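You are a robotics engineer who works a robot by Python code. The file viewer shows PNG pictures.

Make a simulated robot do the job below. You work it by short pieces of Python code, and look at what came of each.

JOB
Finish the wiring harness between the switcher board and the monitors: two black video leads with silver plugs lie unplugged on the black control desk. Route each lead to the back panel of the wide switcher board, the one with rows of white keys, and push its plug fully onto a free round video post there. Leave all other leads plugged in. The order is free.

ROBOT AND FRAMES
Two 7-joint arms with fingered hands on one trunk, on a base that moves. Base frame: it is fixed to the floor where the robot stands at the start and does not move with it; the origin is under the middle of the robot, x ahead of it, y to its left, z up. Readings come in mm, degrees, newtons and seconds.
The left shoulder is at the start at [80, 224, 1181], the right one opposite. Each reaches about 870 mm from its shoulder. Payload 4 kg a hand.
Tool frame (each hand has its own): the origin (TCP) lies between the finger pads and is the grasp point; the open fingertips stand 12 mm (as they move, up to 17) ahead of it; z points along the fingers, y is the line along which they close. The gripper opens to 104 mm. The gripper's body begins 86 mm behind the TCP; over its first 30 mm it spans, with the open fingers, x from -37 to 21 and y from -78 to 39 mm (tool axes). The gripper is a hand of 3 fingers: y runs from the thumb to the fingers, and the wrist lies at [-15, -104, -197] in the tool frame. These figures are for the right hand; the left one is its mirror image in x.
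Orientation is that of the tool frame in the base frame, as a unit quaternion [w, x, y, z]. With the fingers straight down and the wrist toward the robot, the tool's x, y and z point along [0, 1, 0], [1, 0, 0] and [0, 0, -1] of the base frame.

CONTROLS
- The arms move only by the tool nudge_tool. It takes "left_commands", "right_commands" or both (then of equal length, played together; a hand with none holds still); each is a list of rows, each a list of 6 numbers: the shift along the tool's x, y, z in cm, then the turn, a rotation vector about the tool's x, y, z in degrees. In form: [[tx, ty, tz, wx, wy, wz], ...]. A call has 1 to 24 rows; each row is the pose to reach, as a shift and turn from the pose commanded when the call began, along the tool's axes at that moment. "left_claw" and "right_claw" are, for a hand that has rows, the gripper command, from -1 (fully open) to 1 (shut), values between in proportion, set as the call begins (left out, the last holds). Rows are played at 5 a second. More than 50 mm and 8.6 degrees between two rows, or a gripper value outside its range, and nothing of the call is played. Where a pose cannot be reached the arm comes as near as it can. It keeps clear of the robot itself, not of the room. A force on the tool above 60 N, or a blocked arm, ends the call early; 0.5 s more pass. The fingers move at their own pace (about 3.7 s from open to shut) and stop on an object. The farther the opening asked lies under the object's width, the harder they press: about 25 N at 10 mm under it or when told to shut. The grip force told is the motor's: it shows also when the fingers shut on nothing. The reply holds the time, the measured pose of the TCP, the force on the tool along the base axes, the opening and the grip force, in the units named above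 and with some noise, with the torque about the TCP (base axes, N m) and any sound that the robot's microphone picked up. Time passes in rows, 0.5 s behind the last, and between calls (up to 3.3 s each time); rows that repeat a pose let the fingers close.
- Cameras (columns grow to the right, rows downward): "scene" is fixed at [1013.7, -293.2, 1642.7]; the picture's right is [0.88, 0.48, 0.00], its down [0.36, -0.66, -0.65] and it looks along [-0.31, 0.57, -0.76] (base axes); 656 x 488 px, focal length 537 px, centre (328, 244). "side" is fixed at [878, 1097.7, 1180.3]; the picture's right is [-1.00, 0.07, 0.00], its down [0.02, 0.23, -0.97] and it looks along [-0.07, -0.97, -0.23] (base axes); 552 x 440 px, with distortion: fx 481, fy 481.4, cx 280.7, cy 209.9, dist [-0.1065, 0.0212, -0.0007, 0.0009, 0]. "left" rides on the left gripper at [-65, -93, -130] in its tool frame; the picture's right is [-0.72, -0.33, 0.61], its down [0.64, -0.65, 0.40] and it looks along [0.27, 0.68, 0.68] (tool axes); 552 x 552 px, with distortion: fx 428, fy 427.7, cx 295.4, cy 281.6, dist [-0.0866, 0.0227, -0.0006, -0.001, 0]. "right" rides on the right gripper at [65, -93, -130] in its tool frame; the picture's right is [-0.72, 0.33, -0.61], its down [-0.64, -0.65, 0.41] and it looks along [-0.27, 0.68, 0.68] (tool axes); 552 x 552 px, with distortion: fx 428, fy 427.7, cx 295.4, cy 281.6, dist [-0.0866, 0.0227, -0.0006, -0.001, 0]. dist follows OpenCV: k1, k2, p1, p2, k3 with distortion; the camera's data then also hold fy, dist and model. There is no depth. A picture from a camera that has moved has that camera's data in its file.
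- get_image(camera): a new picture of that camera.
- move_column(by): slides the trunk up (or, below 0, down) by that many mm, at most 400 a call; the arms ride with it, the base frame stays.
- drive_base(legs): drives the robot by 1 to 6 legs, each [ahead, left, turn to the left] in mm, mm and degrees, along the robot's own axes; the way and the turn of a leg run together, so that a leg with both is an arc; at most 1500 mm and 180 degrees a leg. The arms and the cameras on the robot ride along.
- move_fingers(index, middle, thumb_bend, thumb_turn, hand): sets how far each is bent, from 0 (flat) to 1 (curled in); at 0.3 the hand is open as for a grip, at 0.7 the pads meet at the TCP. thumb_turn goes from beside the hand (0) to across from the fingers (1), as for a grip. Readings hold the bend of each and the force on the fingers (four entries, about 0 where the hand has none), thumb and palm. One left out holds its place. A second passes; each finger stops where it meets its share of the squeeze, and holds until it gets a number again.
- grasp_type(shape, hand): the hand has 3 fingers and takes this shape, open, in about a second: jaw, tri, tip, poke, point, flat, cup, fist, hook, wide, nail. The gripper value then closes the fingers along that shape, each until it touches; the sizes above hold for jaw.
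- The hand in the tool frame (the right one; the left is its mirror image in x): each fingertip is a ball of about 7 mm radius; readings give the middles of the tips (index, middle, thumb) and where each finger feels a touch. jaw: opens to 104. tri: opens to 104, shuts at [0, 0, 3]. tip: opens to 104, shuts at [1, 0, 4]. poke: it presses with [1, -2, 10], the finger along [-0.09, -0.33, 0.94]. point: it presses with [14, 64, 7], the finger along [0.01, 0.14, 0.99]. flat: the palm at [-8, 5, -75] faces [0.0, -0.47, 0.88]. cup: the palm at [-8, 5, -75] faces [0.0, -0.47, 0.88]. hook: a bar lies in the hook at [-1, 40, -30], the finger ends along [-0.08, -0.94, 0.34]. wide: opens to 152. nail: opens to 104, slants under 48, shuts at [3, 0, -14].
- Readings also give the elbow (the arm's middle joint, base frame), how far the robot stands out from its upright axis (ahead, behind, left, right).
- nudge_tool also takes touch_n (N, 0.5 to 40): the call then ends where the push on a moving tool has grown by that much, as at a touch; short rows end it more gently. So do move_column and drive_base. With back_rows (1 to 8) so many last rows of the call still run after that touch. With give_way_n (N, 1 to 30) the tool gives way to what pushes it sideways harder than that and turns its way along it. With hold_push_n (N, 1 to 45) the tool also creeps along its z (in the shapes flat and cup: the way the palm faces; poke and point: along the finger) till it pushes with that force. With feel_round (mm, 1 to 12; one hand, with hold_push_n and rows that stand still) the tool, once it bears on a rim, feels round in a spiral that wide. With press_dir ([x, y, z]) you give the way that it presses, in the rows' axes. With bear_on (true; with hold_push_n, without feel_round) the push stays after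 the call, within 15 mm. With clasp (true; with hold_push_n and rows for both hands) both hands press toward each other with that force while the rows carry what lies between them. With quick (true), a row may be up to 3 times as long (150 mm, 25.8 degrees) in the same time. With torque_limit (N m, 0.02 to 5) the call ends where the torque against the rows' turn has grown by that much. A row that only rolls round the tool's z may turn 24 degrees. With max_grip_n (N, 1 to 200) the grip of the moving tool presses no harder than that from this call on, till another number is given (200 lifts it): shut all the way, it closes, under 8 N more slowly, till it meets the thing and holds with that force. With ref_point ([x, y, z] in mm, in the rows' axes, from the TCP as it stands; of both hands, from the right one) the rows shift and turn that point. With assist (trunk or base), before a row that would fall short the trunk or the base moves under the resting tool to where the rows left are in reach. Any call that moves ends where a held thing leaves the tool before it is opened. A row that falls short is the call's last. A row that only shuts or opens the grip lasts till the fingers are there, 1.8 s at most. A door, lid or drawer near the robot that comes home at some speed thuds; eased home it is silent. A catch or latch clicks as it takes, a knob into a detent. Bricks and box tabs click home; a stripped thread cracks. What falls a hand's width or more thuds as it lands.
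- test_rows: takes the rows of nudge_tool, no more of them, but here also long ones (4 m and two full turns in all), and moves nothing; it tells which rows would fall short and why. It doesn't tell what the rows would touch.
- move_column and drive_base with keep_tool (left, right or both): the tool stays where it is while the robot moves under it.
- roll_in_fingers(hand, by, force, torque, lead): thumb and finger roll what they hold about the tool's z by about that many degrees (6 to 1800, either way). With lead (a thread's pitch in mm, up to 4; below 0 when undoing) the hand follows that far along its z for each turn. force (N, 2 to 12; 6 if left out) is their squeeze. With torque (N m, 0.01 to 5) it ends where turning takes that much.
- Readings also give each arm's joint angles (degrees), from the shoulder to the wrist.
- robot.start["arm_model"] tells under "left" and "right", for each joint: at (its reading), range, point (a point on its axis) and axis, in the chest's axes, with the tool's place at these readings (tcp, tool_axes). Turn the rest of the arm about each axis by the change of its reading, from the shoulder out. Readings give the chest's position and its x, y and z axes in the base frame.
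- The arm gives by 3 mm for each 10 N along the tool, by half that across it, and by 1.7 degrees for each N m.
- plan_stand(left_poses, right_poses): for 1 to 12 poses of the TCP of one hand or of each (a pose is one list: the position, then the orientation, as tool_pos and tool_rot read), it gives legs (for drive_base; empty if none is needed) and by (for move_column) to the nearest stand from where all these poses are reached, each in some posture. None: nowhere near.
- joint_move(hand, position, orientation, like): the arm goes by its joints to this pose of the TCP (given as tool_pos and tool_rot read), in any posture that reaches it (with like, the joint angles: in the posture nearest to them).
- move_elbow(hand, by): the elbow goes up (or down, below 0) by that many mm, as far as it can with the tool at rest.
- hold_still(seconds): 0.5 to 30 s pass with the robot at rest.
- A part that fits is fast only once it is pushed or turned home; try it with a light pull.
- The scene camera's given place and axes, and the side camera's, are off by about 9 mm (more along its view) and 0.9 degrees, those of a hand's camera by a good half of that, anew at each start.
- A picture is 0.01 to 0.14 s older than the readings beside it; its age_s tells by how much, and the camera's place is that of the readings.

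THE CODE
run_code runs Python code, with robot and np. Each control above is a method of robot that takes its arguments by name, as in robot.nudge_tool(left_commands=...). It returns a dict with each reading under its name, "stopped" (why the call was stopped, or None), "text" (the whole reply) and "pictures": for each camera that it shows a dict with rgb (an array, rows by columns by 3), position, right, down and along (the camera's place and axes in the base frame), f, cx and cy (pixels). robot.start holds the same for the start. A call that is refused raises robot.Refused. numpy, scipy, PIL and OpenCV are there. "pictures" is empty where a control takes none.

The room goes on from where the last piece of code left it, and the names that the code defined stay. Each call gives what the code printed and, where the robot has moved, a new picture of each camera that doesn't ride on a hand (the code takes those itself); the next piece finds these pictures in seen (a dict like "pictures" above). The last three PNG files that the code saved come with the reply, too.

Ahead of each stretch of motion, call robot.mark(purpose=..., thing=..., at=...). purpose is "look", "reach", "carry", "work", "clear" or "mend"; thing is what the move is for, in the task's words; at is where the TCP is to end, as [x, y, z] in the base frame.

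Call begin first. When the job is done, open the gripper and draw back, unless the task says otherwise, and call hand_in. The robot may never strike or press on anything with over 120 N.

Request:
begin()

```text
The code runs in /workdir/runs/start0.
time_s: 0.0
left_tool_pos: [494.4, 350.9, 1124.6]
left_tool_rot: [0.0, 0.707, 0.707, -0.001]
left_force: [-0.6, 0.0, 0.4]
left_ft_torque: [0.03, -0.01, -0.02]
left_opening: 103.5
left_grip_force: 0.1
left_shape: jaw
left_bend: [0.3, 0.3, 0.3, 0.97]
left_finger forces: [0.0, 0.0, 0.0, 0.0, 0.0, 0.0]
left_fingertips: [[-7.0, 57.7, 3.1], [10.8, 58.4, 4.9], [0.1, -59.8, 1.8]]
left_joint angles: [29.7, 66.9, 11.0, 121.2, 68.0, -104.6, 32.4]
left_elbow: [206.0, 512.4, 1099.8]
right_tool_pos: [479.8, -24.5, 1146.3]
right_tool_rot: [0.0, 0.707, 0.707, -0.002]
right_force: [-0.3, -0.1, -0.5]
right_ft_torque: [-0.01, 0.02, -0.02]
right_opening: 103.6
right_grip_force: 0.1
right_shape: jaw
right_bend: [0.3, 0.3, 0.3, 0.97]
right_finger forces: [0.0, 0.0, 0.1, 0.0, 0.1, 0.0]
right_fingertips: [[5.7, 58.0, 3.7], [-10.3, 58.7, 4.3], [0.2, -59.3, 2.7]]
right_joint angles: [90.0, 48.1, -52.7, 121.9, -108.5, 104.8, -93.5]
right_elbow: [378.5, -353.4, 1258.1]
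trunk travel left (down, up): [-593.0, 347.0]
robot x, y, heading: [-0.7, -2.4, -0.0]
stands out: [570.0, 322.0, 590.0, 418.0]
chest position: [3.3, 1.2, 1177.6]
chest axes: [[1.0, 0.0, -0.0024], [0.0, 1.0, -0.0012], [0.0024, 0.0012, 1.0]]
at 0 s; pictures: scene, side
```

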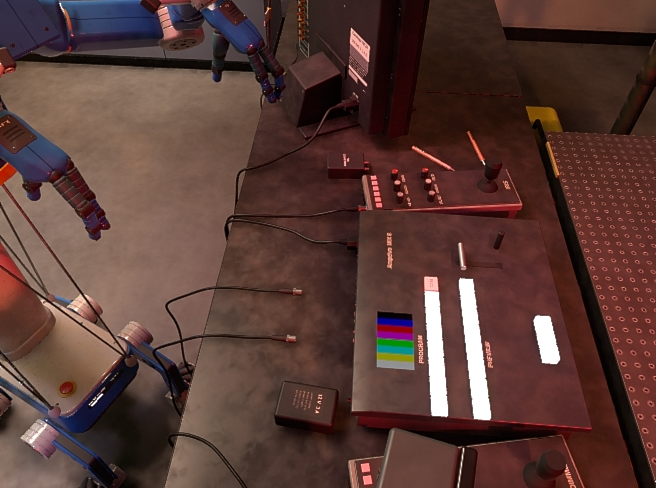

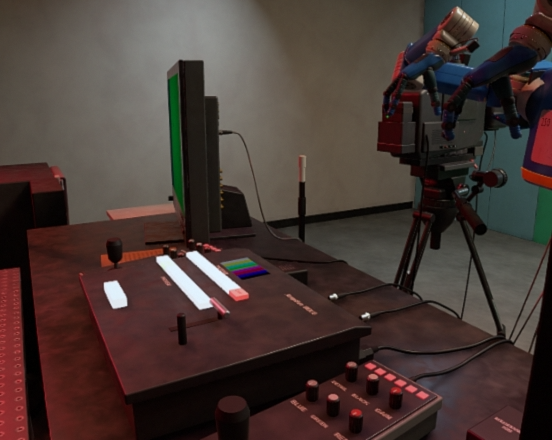

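```python
from PIL import Image
import cv2
print(robot.start.keys())
P={}
for c in ['scene','side','left','right']:
    r=robot.get_image(camera=c)
    p=r['pictures'][c]; P[c]=p
    print(c,{k:v for k,v in p.items() if k!='rgb'})
def save(p,name,box=None,s=1,gam=1.0):
    a=p['rgb'] if isinstance(p,dict) else p
    a=np.asarray(a).astype(np.uint8)
    if gam!=1: a=(255*(a/255.)**gam).astype(np.uint8)
    im=Image.fromarray(a)
    if box: im=im.crop(box)
    im=im.resize((int(im.width*s),int(im.height*s)),Image.BICUBIC)
    im.save(name)
save(P['left'],'l.png',s=1.6,gam=.7);save(P['right'],'r.png',s=1.6,gam=.7);save(P['scene'],'s.png',(140,180,420,460),4,gam=.7)
print(robot.start['arm_model'])
```

```text
dict_keys(['stopped', 'text', 'time_s', 'left_tool_pos', 'left_tool_rot', 'left_force', 'left_ft_torque', 'left_opening', 'left_grip_force', 'left_shape', 'left_bend', 'left_finger forces', 'left_fingertips', 'left_joint angles', 'left_elbow', 'right_tool_pos', 'right_tool_rot', 'right_force', 'right_ft_torque', 'right_opening', 'right_grip_force', 'right_shape', 'right_bend', 'right_finger forces', 'right_fingertips', 'right_joint angles', 'right_elbow', 'trunk travel left (down, up)', 'robot x, y, heading', 'stands out', 'chest position', 'chest axes', 'pictures', 'arm_model'])
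scene {'position': array([1013.7, -293.2, 1642.7]), 'right': array([0.8768, 0.4809, 0.    ]), 'down': array([ 0.3647, -0.6649, -0.6518]), 'along': array([-0.3135,  0.5715, -0.7584]), 'f': 536.6, 'cx': 328.0, 'cy': 244.0, 'age_s': 0.033}
side {'position': array([ 878. , 1097.7, 1180.3]), 'right': array([-0.9973,  0.0737,  0.    ]), 'down': array([ 0.0171,  0.231 , -0.9728]), 'along': array([-0.0717, -0.9702, -0.2316]), 'f': 481.0, 'cx': 280.7, 'cy': 209.9, 'fy': 481.4, 'dist': array([-0.1065,  0.0212, -0.0007,  0.0009,  0.    ]), 'model': 'radial', 'age_s': 0.014}
left {'position': array([ 401.5,  286.5, 1253.4]), 'right': array([-0.327 , -0.7213, -0.6106]), 'down': array([-0.6542,  0.639 , -0.4046]), 'along': array([ 0.682 ,  0.2672, -0.6808]), 'f': 428.0, 'cx': 295.4, 'cy': 281.6, 'fy': 427.7, 'dist': array([-0.0866,  0.0227, -0.0006, -0.001 ,  0.    ]), 'model': 'radial', 'age_s': 0.021}
right {'position': array([ 387.1,   39.2, 1274.8]), 'right': array([ 0.3274, -0.7177,  0.6147]), 'down': array([-0.6524, -0.6423, -0.4024]), 'along': array([ 0.6835, -0.2693, -0.6785]), 'f': 428.0, 'cx': 295.4, 'cy': 281.6, 'fy': 427.7, 'dist': array([-0.0866,  0.0227, -0.0006, -0.001 ,  0.    ]), 'model': 'radial', 'age_s': 0.038}
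{'left': {'at': [29.7, 66.9, 11.04, 121.22, 67.96, -104.61, 32.38], 'range': [[-66.0, 170.0], [-23.0, 147.0], [-147.0, 147.0], [2.0, 144.0], [-164.0, 164.0], [-115.0, 115.0], [-172.0, 172.0]], 'point': [[67.2, 153.5, 1.2], [77.4, 222.7, 3.9], [108.3, 308.7, -25.8], [203.6, 507.2, -76.3], [275.1, 476.1, -3.5], [383.7, 363.3, 147.6], [416.9, 363.4, 103.7]], 'axis': [[0.0007, -0.955, -0.2967], [0.8675, -0.147, 0.4753], [-0.3212, -0.8951, 0.3093], [0.539, -0.4414, -0.7174], [-0.4994, 0.5184, -0.6941], [-0.4265, -0.8445, -0.3239], [-0.6038, -0.0008, 0.7972]], 'slides': [False, False, False, False, False, False, False], 'tcp': [488.7, 348.4, -49.4], 'tool_axes': [[-0.0005, 1.0, 0.0007], [1.0, 0.0005, 0.0024], [0.0024, 0.0007, -1.0]]}, 'right': {'at': [90.01, 48.07, -52.68, 121.9, -108.54, 104.84, -93.51], 'range': [[-66.0, 170.0], [-23.0, 147.0], [-147.0, 147.0], [2.0, 144.0], [-164.0, 164.0], [-115.0, 115.0], [-172.0, 172.0]], 'point': [[67.2, -156.5, 0.8], [87.8, -220.4, 20.6], [170.2, -267.4, 35.3], [374.5, -352.4, 81.0], [391.8, -252.9, 115.6], [368.4, -43.1, 168.1], [401.7, -43.0, 124.3]], 'axis': [[-0.0007, -0.9557, 0.2943], [0.0025, -0.2943, -0.9557], [0.8579, -0.4905, 0.1533], [-0.3135, -0.2632, 0.9124], [-0.1077, 0.9645, 0.2412], [-0.7948, 0.0622, -0.6036], [0.6049, 0.0012, -0.7963]], 'slides': [False, False, False, False, False, False, False], 'tcp': [473.6, -27.7, -28.7], 'tool_axes': [[0.0001, 1.0, 0.0015], [1.0, -0.0001, 0.0038], [0.0038, 0.0015, -1.0]]}}
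at 0 s; pictures: l.png, r.png, s.png
```

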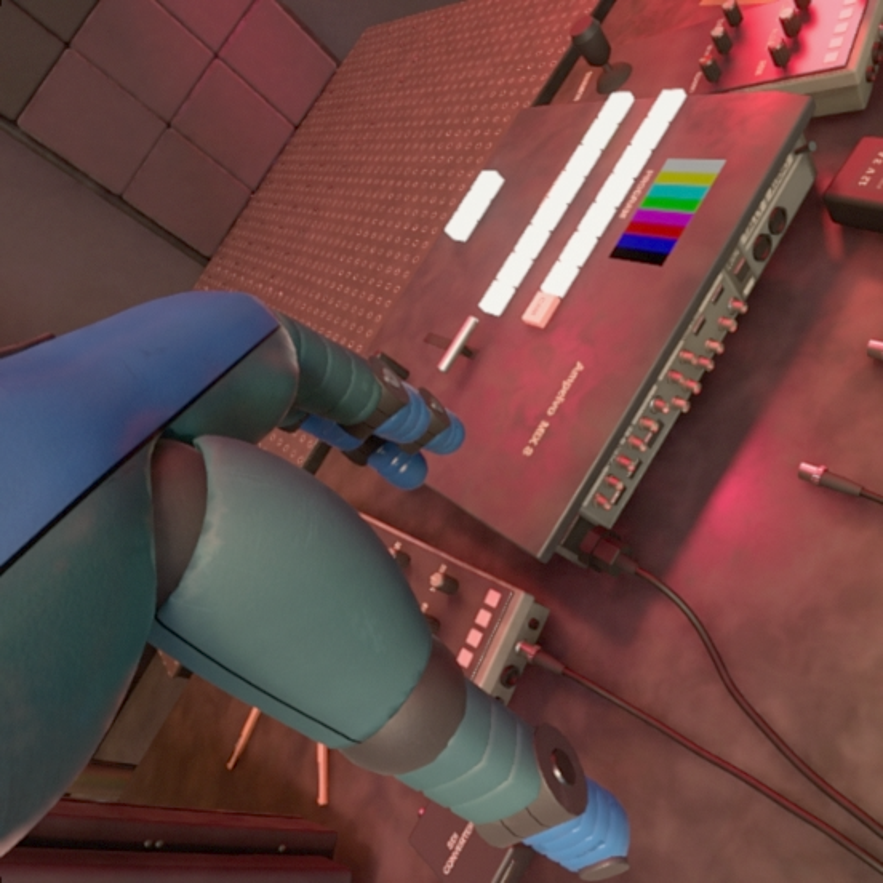

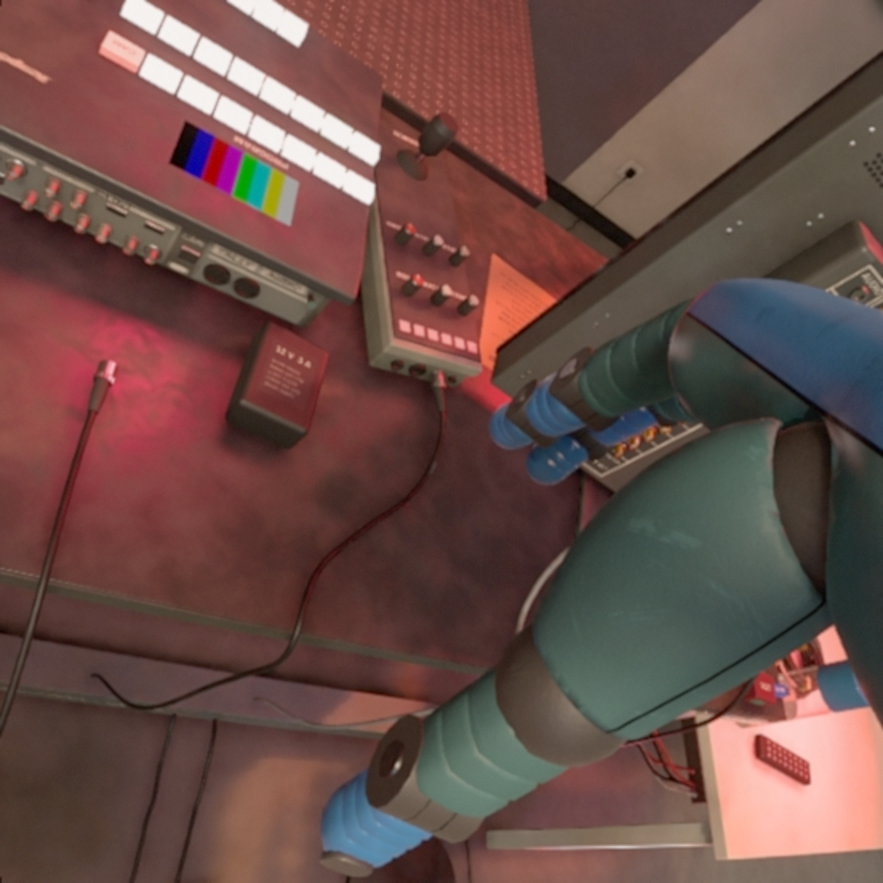

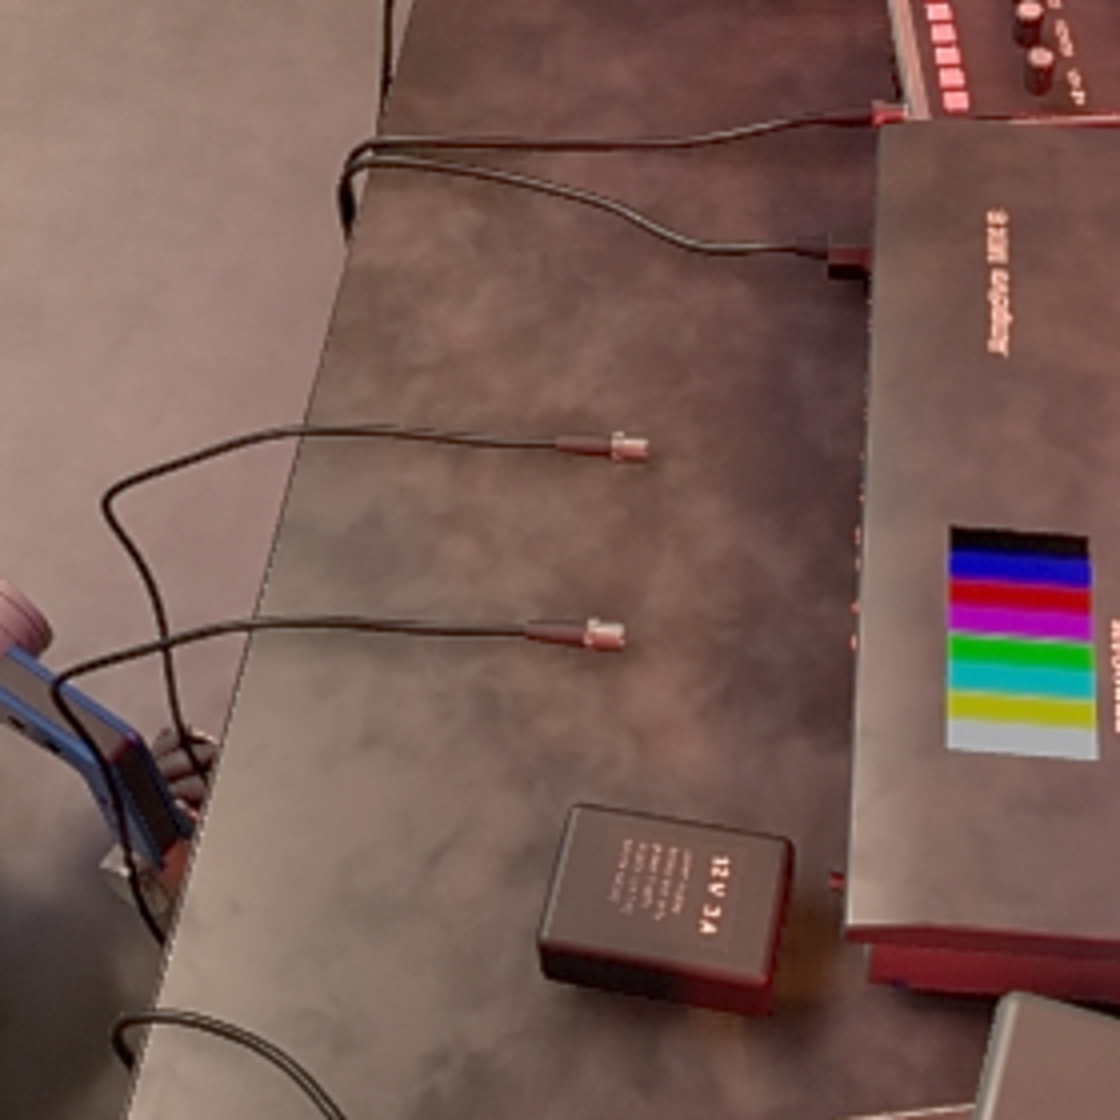

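```python
def avg(c,n=6):
    ps=[robot.get_image(camera=c)['pictures'][c] for i in range(n)]
    p=dict(ps[-1]); p['rgb']=np.mean([q['rgb'].astype(float) for q in ps],0)
    for k in ['position','right','down','along']: p[k]=np.mean([q[k] for q in ps],0)
    return p
from PIL import ImageDraw
def zoom(p,name,box,s,gam=.7,step=10,pts=None):
    a=p['rgb'] if isinstance(p,dict) else p
    a=(255*(np.clip(np.asarray(a,float),0,255)/255.)**gam).astype(np.uint8)
    im=Image.fromarray(a).crop(box)
    im=im.resize((int(im.width*s),int(im.height*s)),Image.BICUBIC)
    d=ImageDraw.Draw(im)
    # pixel index coordinates: pixel centre i -> (i-box0+.5)*s
    for u in range(-(-box[0]//step)*step,box[2],step):
        x=(u-box[0]+.5)*s; d.line([(x,0),(x,7)],fill=(0,255,255)); d.text((x-8,8),str(u),fill=(0,255,255))
    for v in range(-(-box[1]//step)*step,box[3],step):
        y=(v-box[1]+.5)*s; d.line([(0,y),(7,y)],fill=(0,255,255)); d.text((9,y-5),str(v),fill=(0,255,255))
    if pts is not None:
        for q in pts:
            x=(q[0]-box[0]+.5)*s;y=(q[1]-box[1]+.5)*s
            d.ellipse([x-1.5,y-1.5,x+1.5,y+1.5],fill=(0,255,0))
    im.save(name)
P0={c:avg(c) for c in ['scene','side','left','right']}
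print(robot.get_image(camera='side').keys())
zoom(P0['left'],'l.png',(340,160,500,370),5)
zoom(P0['right'],'r.png',(0,70,220,280),5)
zoom(P0['side'],'s.png',(290,260,470,380),6)
```

```text
dict_keys(['stopped', 'text', 'taken', 'pictures'])
at 0 s; pictures: l.png, r.png, s.png
```

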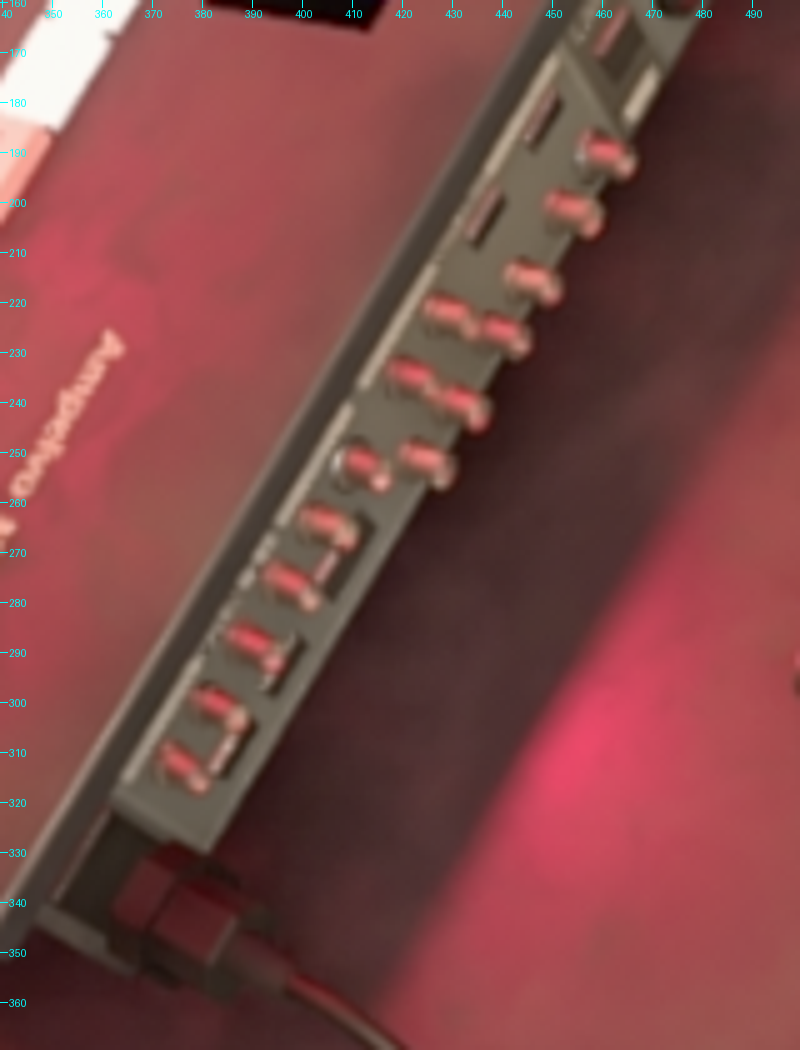

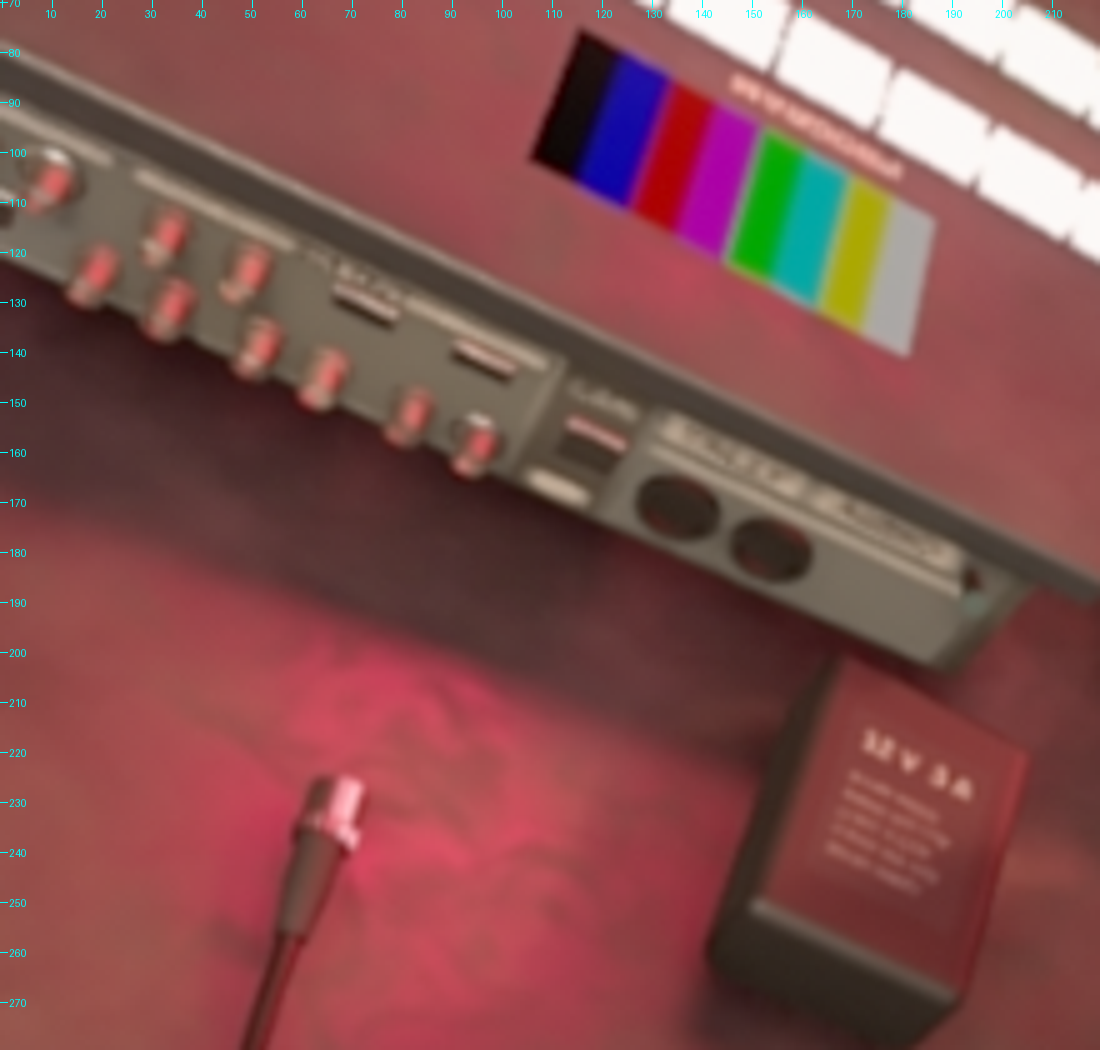

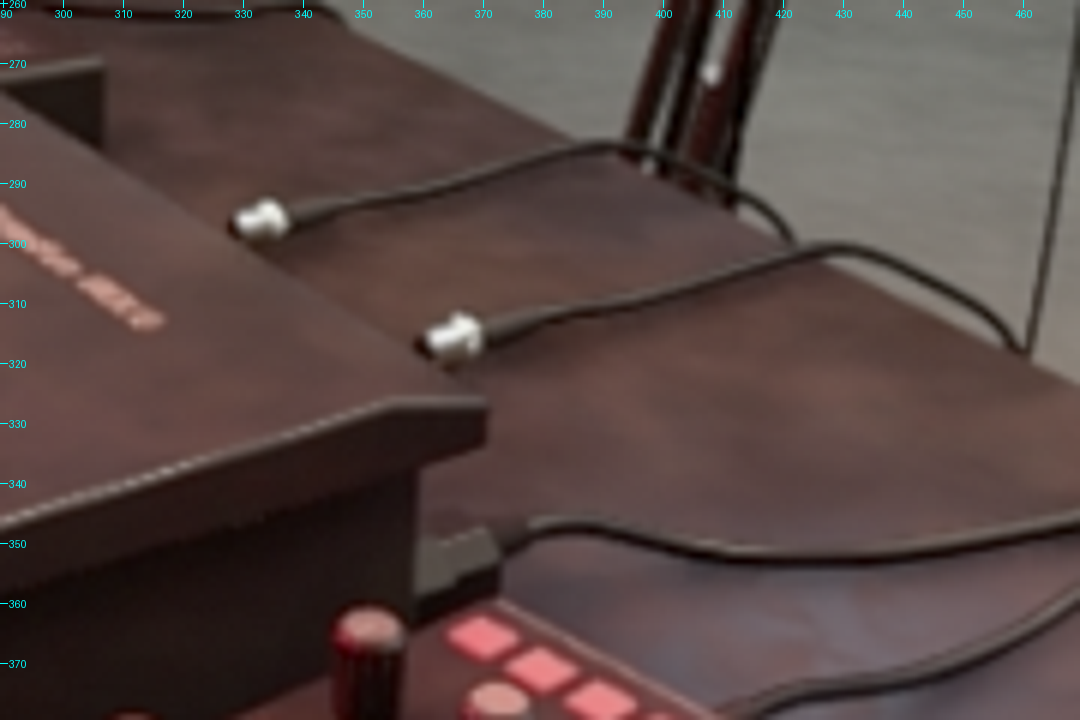

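```python
zoom(P0['left'],'l.png',(260,40,552,380),3.6,step=20)
zoom(P0['right'],'r.png',(0,0,320,300),3.6,step=20)
zoom(P0['scene'],'s.png',(265,195,520,445),4.4,step=20)
```

```text
at 0 s; pictures: l.png, r.png, s.png
```

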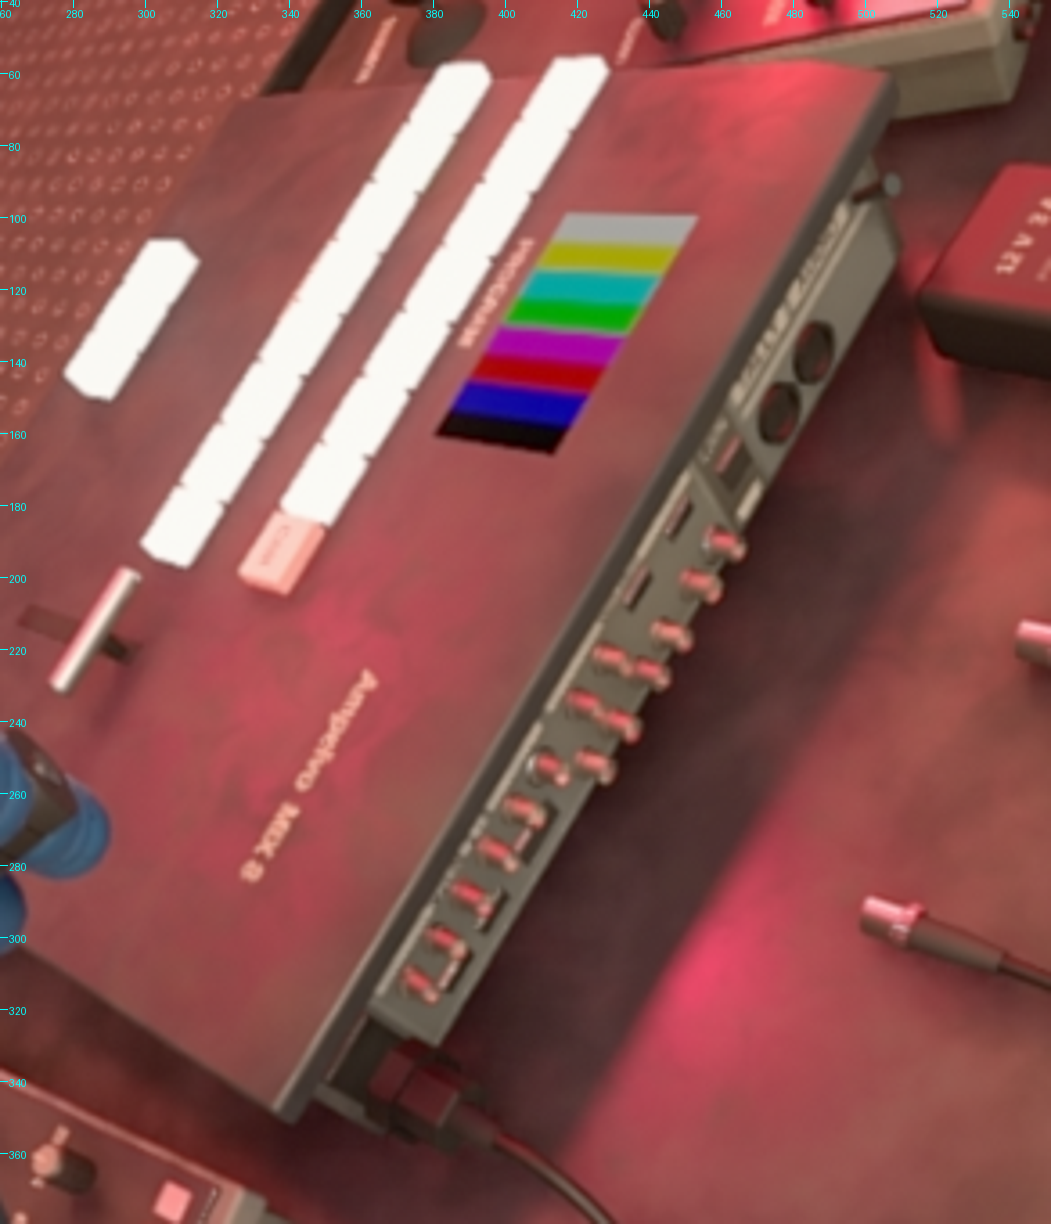

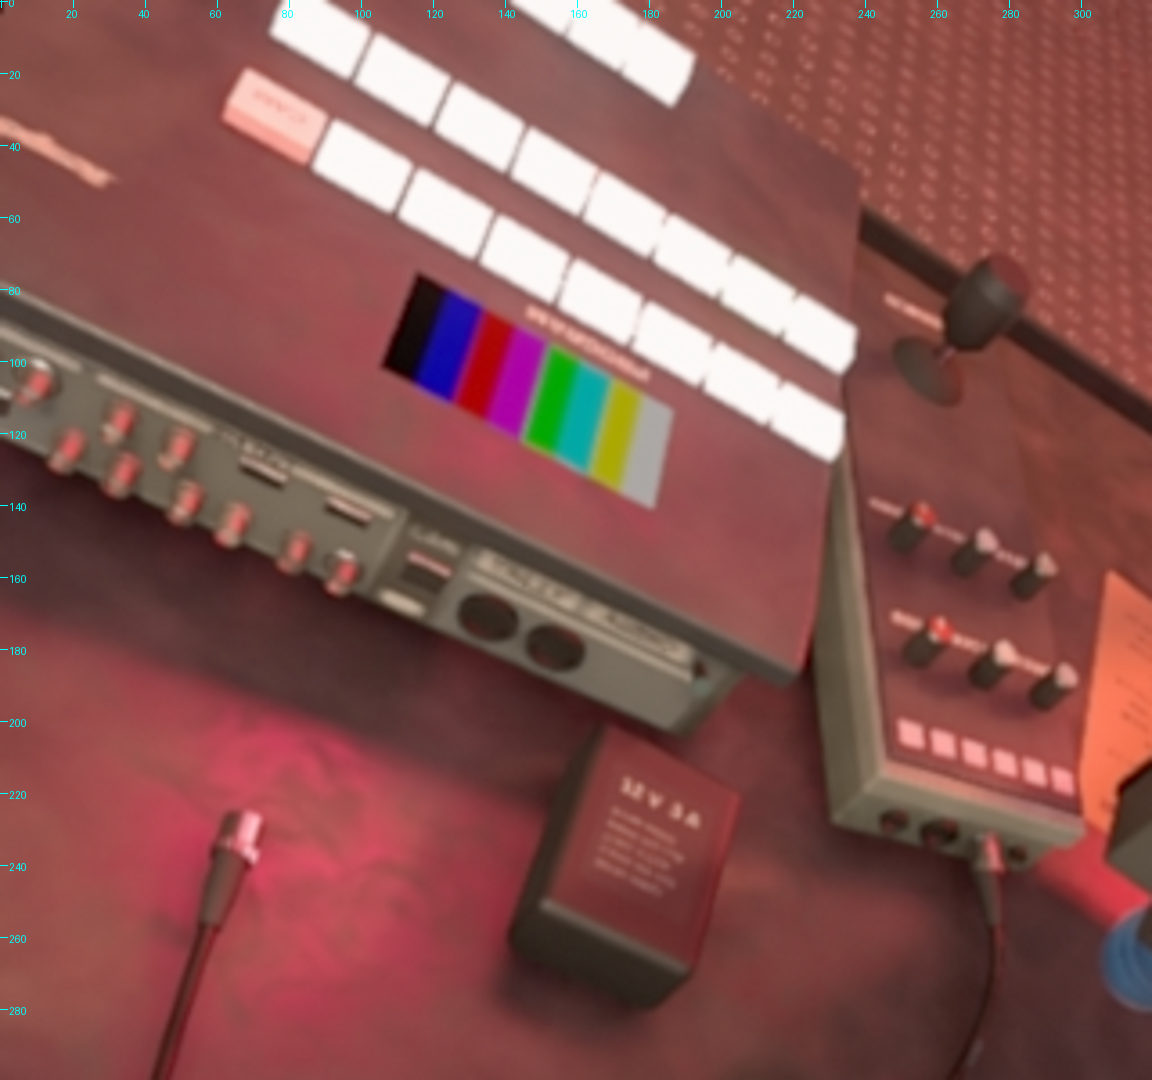

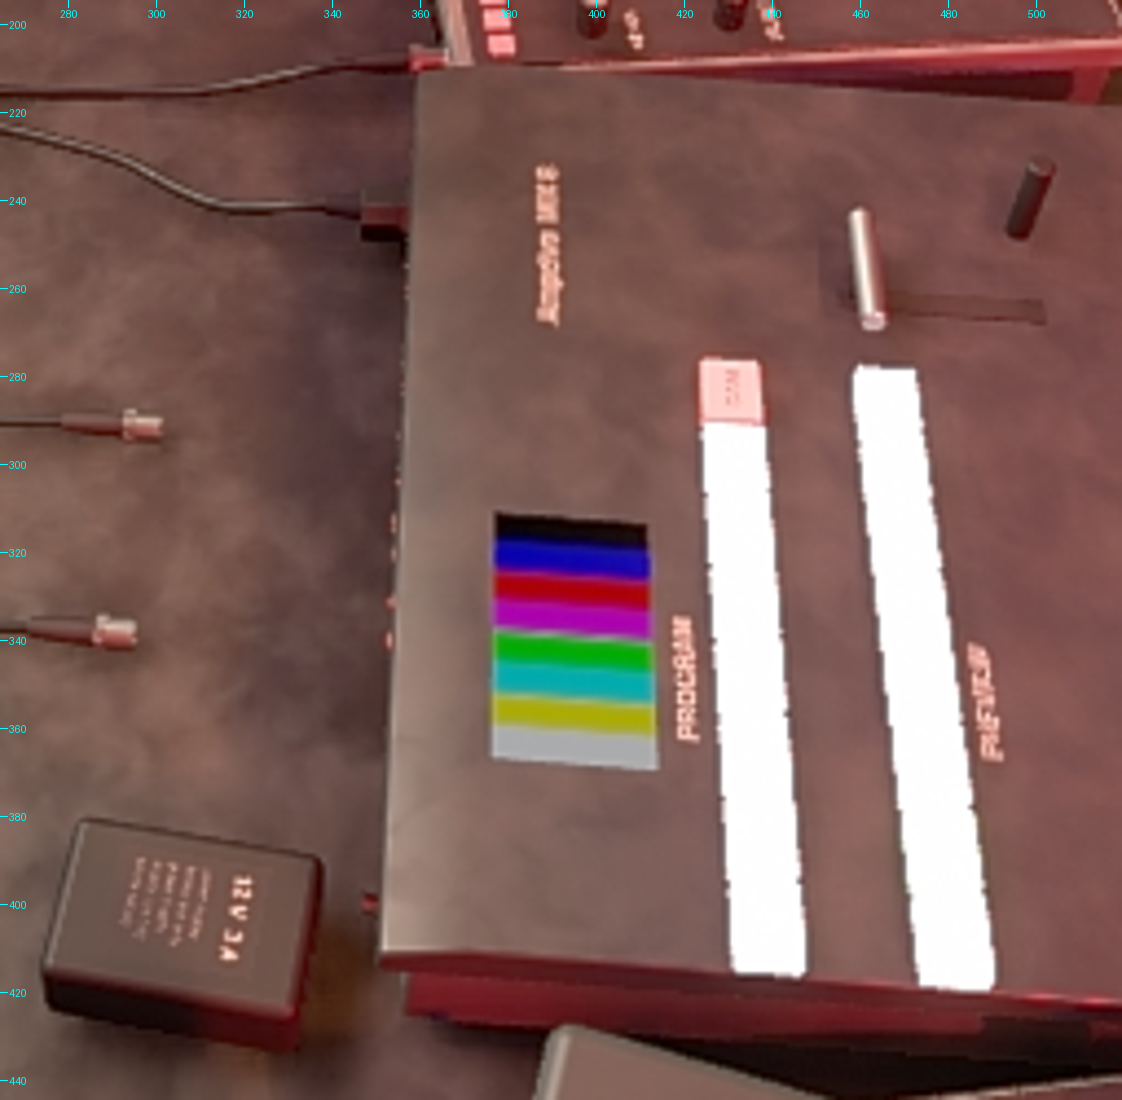

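```python
zoom(P0['side'],'sd.png',(140,230,390,370),5,step=10)
```

```text
at 0 s; pictures: sd.png
```

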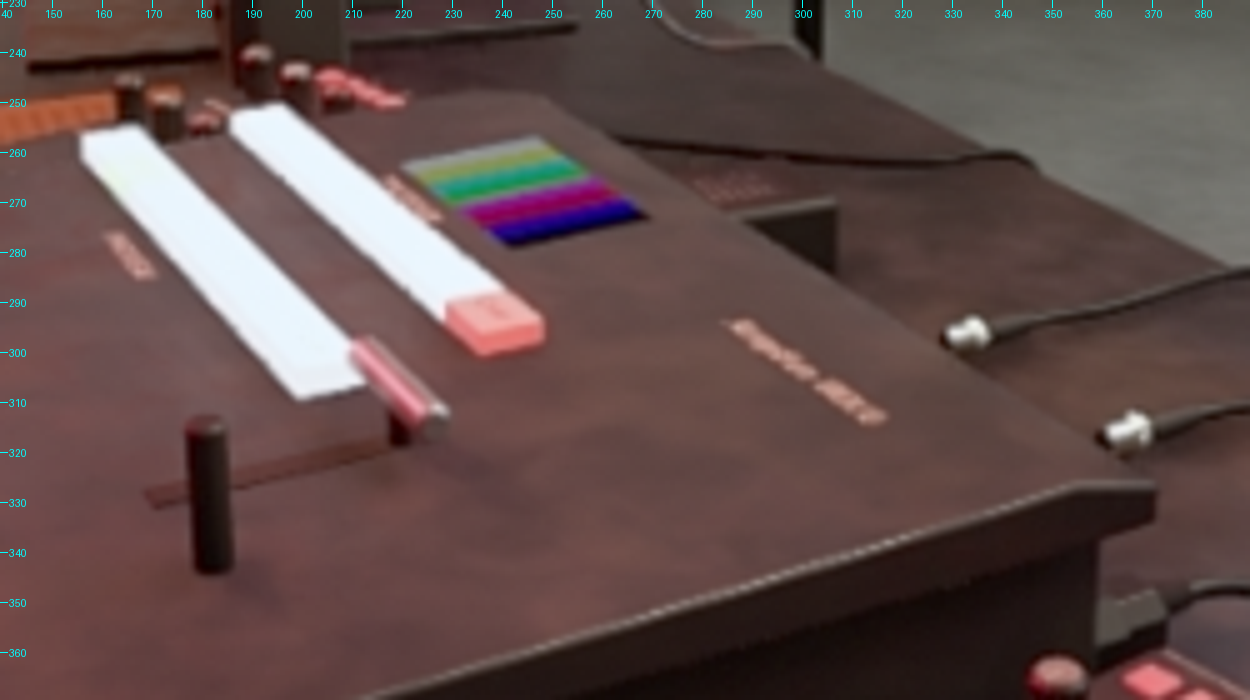

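```python
from scipy.spatial.transform import Rotation as Rot
from scipy.optimize import least_squares
np.set_printoptions(precision=2,suppress=True,linewidth=160)
def camR(p):
    M=np.stack([p['right'],p['down'],p['along']],1); U,_,V=np.linalg.svd(M); return U@V
def projc(p,Xc):
    Xc=np.atleast_2d(Xc); x=Xc[:,0]/Xc[:,2]; y=Xc[:,1]/Xc[:,2]
    if 'dist' in p:
        k1,k2,p1,p2,k3=p['dist']; r2=x*x+y*y; f=1+k1*r2+k2*r2**2+k3*r2**3
        x,y=x*f+2*p1*x*y+p2*(r2+2*x*x), y*f+p1*(r2+2*y*y)+2*p2*x*y
    return np.stack([p['f']*x+p['cx'],p.get('fy',p['f'])*y+p['cy']],1)
def pose(p,d=None):
    R=camR(p); t=np.array(p['position'],float)
    if d is not None: t=t+R@d[:3]; R=R@Rot.from_rotvec(np.radians(d[3:6])).as_matrix()
    return R,t
def proj(p,X,d=None):
    R,t=pose(p,d); return projc(p,(np.atleast_2d(X)-t)@R)
def ray(p,uv,d=None):
    K=np.array([[p['f'],0,p['cx']],[0,p.get('fy',p['f']),p['cy']],[0,0,1]])
    n=cv2.undistortPoints(np.array([[uv]],float),K,np.array(p.get('dist',np.zeros(5)),float))[0,0]
    R,t=pose(p,d); v=R@np.array([n[0],n[1],1]); return t,v/np.linalg.norm(v)
def tri(rays):
    A=np.zeros((3,3));b=np.zeros(3)
    for t,v in rays:
        M=np.eye(3)-np.outer(v,v);A+=M;b+=M@t
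    return np.linalg.solve(A,b)
def Z(c,b0,b1,s): return lambda x,y:(c,(b0+x/s-.5,b1+y/s-.5))
L=Z('left',260,40,3.6);R_=Z('right',0,0,3.6);S=Z('scene',265,195,4.4);D=Z('side',140,230,5)
L2=Z('left',340,160,5);R2=Z('right',0,70,5)
obs0={
'BF':[L(434,434),R_(418,272),S(647,524),D(511,248)],
'BB':[L(553,454),R_(382,367),S(495,512),D(650,216)],
'GF':[L(567,213),R_(673,409),S(658,770),D(401,164)],
'GB':[L(699,216),R_(654,509),S(492,757),D(537,136)],
'TL':[L(275,1108),S(420,68),D(1156,484)],
'TR':[L(890,74),R_(800,668),S(382,951),D(540,92)],
'p1f':[L(866,913),S(163,427),D(1103,436)],
'p1b':[L(1002,964),S(62,422)],
'p2f':[R_(243,815),S(137,633),D(946,337),L(1020,638)],
'p2b':[R_(208,923),S(28,627)],
'br1':[S(82,821),R_(542,905),D(836,202)],'br2':[S(323,858),R_(610,724),L(920,291)],'br3':[S(294,1018),R_(742,792)],'br4':[S(43,968),R_(692,972)],
'redkey':[L(281,545),R_(278,106),S(732,388),D(494,307)],
'xlr1':[L(779,413),R_(488,616)],'xlr2':[L(813,352),R_(555,648)],
'lo6':[L2(626,165),R2(467,466)],'lo5':[L2(592,223),R2(402,434)],'lo4':[L2(551,291),R2(316,398)],'lo3':[L2(519,344),R2(250,368)],'lo2':[L2(479,416),R2(162,329)],'lo1':[L2(444,474),R2(86,294)],
'up8':[L2(470,325),R2(236,292)],'up7':[L2(433,388),R2(157,254)],'up6':[L2(380,479),R2(41,203)],
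}
cams=['scene','side','left','right']
names=list(obs0)
X0=np.array([tri([ray(P0[c],uv) for c,uv in obs0[n]]) for n in names])
def res(x):
    d={c:x[6*i:6*i+6] for i,c in enumerate(cams)};X=x[24:].reshape(-1,3);r=[]
    for n,Xn in zip(names,X):
        for c,uv in obs0[n]: r+=list((proj(P0[c],Xn,d[c])[0]-uv)/.5)
    for c in cams:
        s=(5,.5) if c in('scene','side') else (3,.3)
        r+=list(d[c][:3]/s[0])+list(d[c][3:]/s[1])
    return np.array(r)
o=least_squares(res,np.r_[np.zeros(24),X0.ravel()],loss='soft_l1')
DC={c:o.x[6*i:6*i+6] for i,c in enumerate(cams)};XX=dict(zip(names,o.x[24:].reshape(-1,3)))
print(DC,o.cost)
for n,x0 in zip(names,X0): print(n,x0,XX[n],[np.round(proj(P0[c],XX[n],DC[c])[0]-uv,1).tolist() for c,uv in obs0[n]])
```

```text
{'scene': array([-0.17,  0.38,  3.03,  0.43,  0.21,  0.04]), 'side': array([-1.78,  0.97, -1.38, -0.18,  0.11,  0.08]), 'left': array([-1.19, -2.23, -2.42,  0.03,  0.01, -0.21]), 'right': array([-1.27,  1.17,  0.76, -0.01,  0.08, -0.17])} 14.714960593047744
BF [888.94 246.56 840.86] [889.28 248.55 841.05] [[0.2, 0.2], [0.2, -0.3], [-0.1, -0.0], [-0.0, 0.1]]
BB [834.01 221.42 842.42] [834.22 223.4  842.55] [[0.2, -0.2], [-0.1, -0.3], [0.4, 0.2], [0.6, 0.1]]
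GF [935.57 147.62 840.29] [935.59 149.56 840.87] [[0.3, 0.2], [0.1, 0.0], [0.1, -0.2], [-0.3, -0.2]]
GB [878.82 121.37 841.68] [878.87 123.28 842.12] [[0.1, -0.1], [-0.2, -0.2], [-0.2, 0.1], [-0.2, -0.0]]
TL [690.25 437.8  833.31] [691.77 441.76 834.19] [[-0.1, 0.3], [-0.1, 0.3], [-0.2, -0.2]]
TR [876.48  37.27 833.56] [876.07  39.41 834.19] [[-0.2, -0.4], [-0.4, 0.1], [0.0, 0.1], [0.2, 0.1]]
p1f [657.81 245.96 753.04] [658.67 249.98 754.25] [[0.1, -0.3], [0.0, -0.2], [0.2, 0.3]]
p1b [615.37 228.8  743.16] [616.18 230.28 753.3 ] [[0.1, -0.0], [0.1, -0.1]]
p2f [704.34 147.85 754.58] [704.49 149.9  754.83] [[-0.1, 0.6], [0.0, -0.3], [-0.1, 0.1], [-0.2, -0.2]]
p2b [663.63 126.76 752.66] [662.49 129.97 755.76] [[0.1, 0.3], [0.4, -0.4]]
br1 [740.08  47.68 783.18] [739.45  51.65 781.93] [[0.1, 0.3], [-0.2, -0.0], [0.1, -0.3]]
br2 [831.6   79.88 778.54] [829.11  80.89 784.4 ] [[-1.1, 0.6], [-0.1, -0.4], [-0.1, 0.0]]
br3 [852.55  18.9  780.54] [850.45  22.12 782.93] [[0.2, -0.2], [0.1, 0.2]]
br4 [760.58 -10.79 781.93] [758.63  -7.41 784.97] [[-0.1, 0.1], [-0.0, -0.1]]
redkey [894.28 321.1  848.89] [894.8  323.5  849.12] [[-0.9, 0.1], [0.3, 0.4], [-0.3, -0.3], [-0.0, 0.1]]
xlr1 [837.22 146.43 774.06] [836.09 144.92 776.5 ] [[0.0, 0.0], [0.0, -0.0]]
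xlr2 [850.32 119.76 772.74] [848.97 118.39 775.57] [[0.2, 0.2], [0.2, -0.3]]
lo6 [805.8  193.7  763.47] [805.07 191.98 765.34] [[0.2, 0.2], [0.2, -0.2]]
lo5 [799.18 211.18 762.72] [798.64 209.41 764.26] [[-0.1, -0.1], [-0.1, 0.1]]
lo4 [789.34 232.04 763.07] [788.94 230.27 764.34] [[0.1, 0.2], [0.1, -0.2]]
lo3 [782.3  248.12 763.19] [782.04 246.34 764.19] [[0.1, 0.1], [0.1, -0.1]]
lo2 [773.15 269.06 762.44] [773.13 267.29 763.04] [[-0.1, -0.1], [-0.1, 0.1]]
lo1 [765.17 286.4  763.09] [765.32 284.68 763.36] [[-0.1, -0.1], [-0.1, 0.1]]
up8 [777.78 255.76 789.33] [777.56 254.05 790.21] [[0.1, 0.1], [0.1, -0.1]]
up7 [769.75 273.87 789.53] [769.74 272.18 790.08] [[-0.1, -0.1], [-0.1, 0.1]]
up6 [759.41 299.77 787.55] [759.66 298.15 787.63] [[-0.2, -0.2], [-0.2, 0.2]]
at 0 s; pictures: none, as the robot has not moved
```

```python
th=np.arctan2(*( (XX['TR']-XX['TL'])[[0,1]]*[1,-1])); print(np.degrees(th))
A=np.array([np.cos(th),np.sin(th),0]);B=np.array([-np.sin(th),np.cos(th),0]);UP=np.array([0,0,1.])
F=np.stack([A,B,UP],1)
ab=lambda X:np.asarray(X)@F
W=lambda a,b,z:F@np.array([a,b,z],float)
for n in names: print(n,ab(XX[n]))
def onz(c,uv,z):
    t,v=ray(P0[c],uv,DC[c]);return t+v*(z-t[2])/v[2]
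for nm,uv in [('edge',(228,235)),('edge',(166,485)),('monbase',(303,137)),('monbase',(358,124)),('mon',(370,134)),('mon',(408,134))]:
    X=onz('scene',uv,746.5);print(nm,X,ab(X))
for s,d in [((166.5,305),(460,319)),((154.5,353),(420,298)),((220,287.5),(428,301)),((208,335.5),(390,284))]:
    X=tri([ray(P0['scene'],s,DC['scene']),ray(P0['side'],d,DC['side'])]);print('cable',X,ab(X))
print('wheel',onz('scene',(185,378),60),onz('scene',(110,478),60))
def q2R(q): return Rot.from_quat([q[1],q[2],q[3],q[0]]).as_matrix()
def R2q(R):
    q=Rot.from_matrix(R).as_quat(); return [float(q[3]),float(q[0]),float(q[1]),float(q[2])]
def RL(tilt=0,roll=0,yaw=0):
    R=np.stack([A,-B,-UP],1)
    return Rot.from_rotvec(np.radians(yaw)*UP).as_matrix()@Rot.from_rotvec(-np.radians(tilt)*B).as_matrix()@Rot.from_rotvec(np.radians(roll)*A).as_matrix()@R
print(ab(RL(6)[:,2]))
poses=[list(W(*p))+R2q(RL(6)) for p in [(668,-47,757),(790,-45,792),(668,-157,757),(790,-160,768)]]
r=robot.plan_stand(left_poses=poses);print(r)
zoom(P0['scene'],'s.png',(0,0,330,488),2.4,step=20)
zoom(P0['scene'],'s2.png',(180,0,310,120),8,step=20)
zoom(P0['side'],'sd.png',(370,0,552,160),6,step=20)
```

```text
24.61108604613145
BF [ 912.01 -144.38  841.05]
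BB [ 851.47 -144.32  842.55]
GF [ 912.88 -253.66  840.87]
GB [ 850.37 -253.93  842.12]
TL [812.9  113.54 834.19]
TR [ 812.9  -329.01  834.19]
p1f [702.94 -47.04 754.25]
p1b [656.1  -47.25 753.3 ]
p2f [ 702.91 -157.1   754.83]
p2b [ 656.44 -157.74  755.76]
br1 [ 693.79 -260.99  781.93]
br2 [ 787.48 -271.75  784.4 ]
br3 [ 782.41 -334.06  782.93]
br4 [ 686.63 -322.67  784.97]
redkey [948.23 -78.53 849.12]
xlr1 [ 820.49 -216.44  776.5 ]
xlr2 [ 821.15 -245.92  775.57]
lo6 [ 811.88 -160.73  765.34]
lo5 [ 813.29 -142.21  764.26]
lo4 [ 813.16 -119.21  764.34]
lo3 [ 813.58 -101.72  764.19]
lo2 [814.21 -78.96 763.04]
lo1 [814.35 -59.9  763.36]
up8 [812.72 -92.85 790.21]
up7 [813.17 -73.11 790.08]
up6 [814.82 -45.3  787.63]
edge [432.05 309.8  746.5 ] [521.81 101.73 746.5 ]
edge [ 658.82 -175.23  746.5 ] [ 525.99 -433.68  746.5 ]
monbase [401.08 695.44 746.5 ] [654.26 465.23 746.5 ]
monbase [504.51 817.62 746.5 ] [799.19 533.24 746.5 ]
mon [552.65 793.4  746.5 ] [832.86 491.17 746.5 ]
mon [642.4  842.65 746.5 ] [934.97 498.57 746.5 ]
cable [388.09 126.42 674.78] [405.49 -46.68 674.78]
cable [447.9   20.03 683.59] [ 415.55 -168.32  683.59]
cable [498.55 183.15 748.63] [529.53 -41.11 748.63]
cable [548.85  78.06 748.32] [ 531.49 -157.6   748.32]
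wheel [226.9  199.71  60.  ] [ 235.67 -146.71   60.  ]
[ 0.1   0.   -0.99]
{'stopped': None, 'text': 'legs: [[150.0, 0.0, 0.0]]\nby: -100.0', 'legs': [[150.0, 0.0, 0.0]], 'by': -100.0, 'pictures': {}}
at 0 s; pictures: scene, side, s.png, s2.png, sd.png
```

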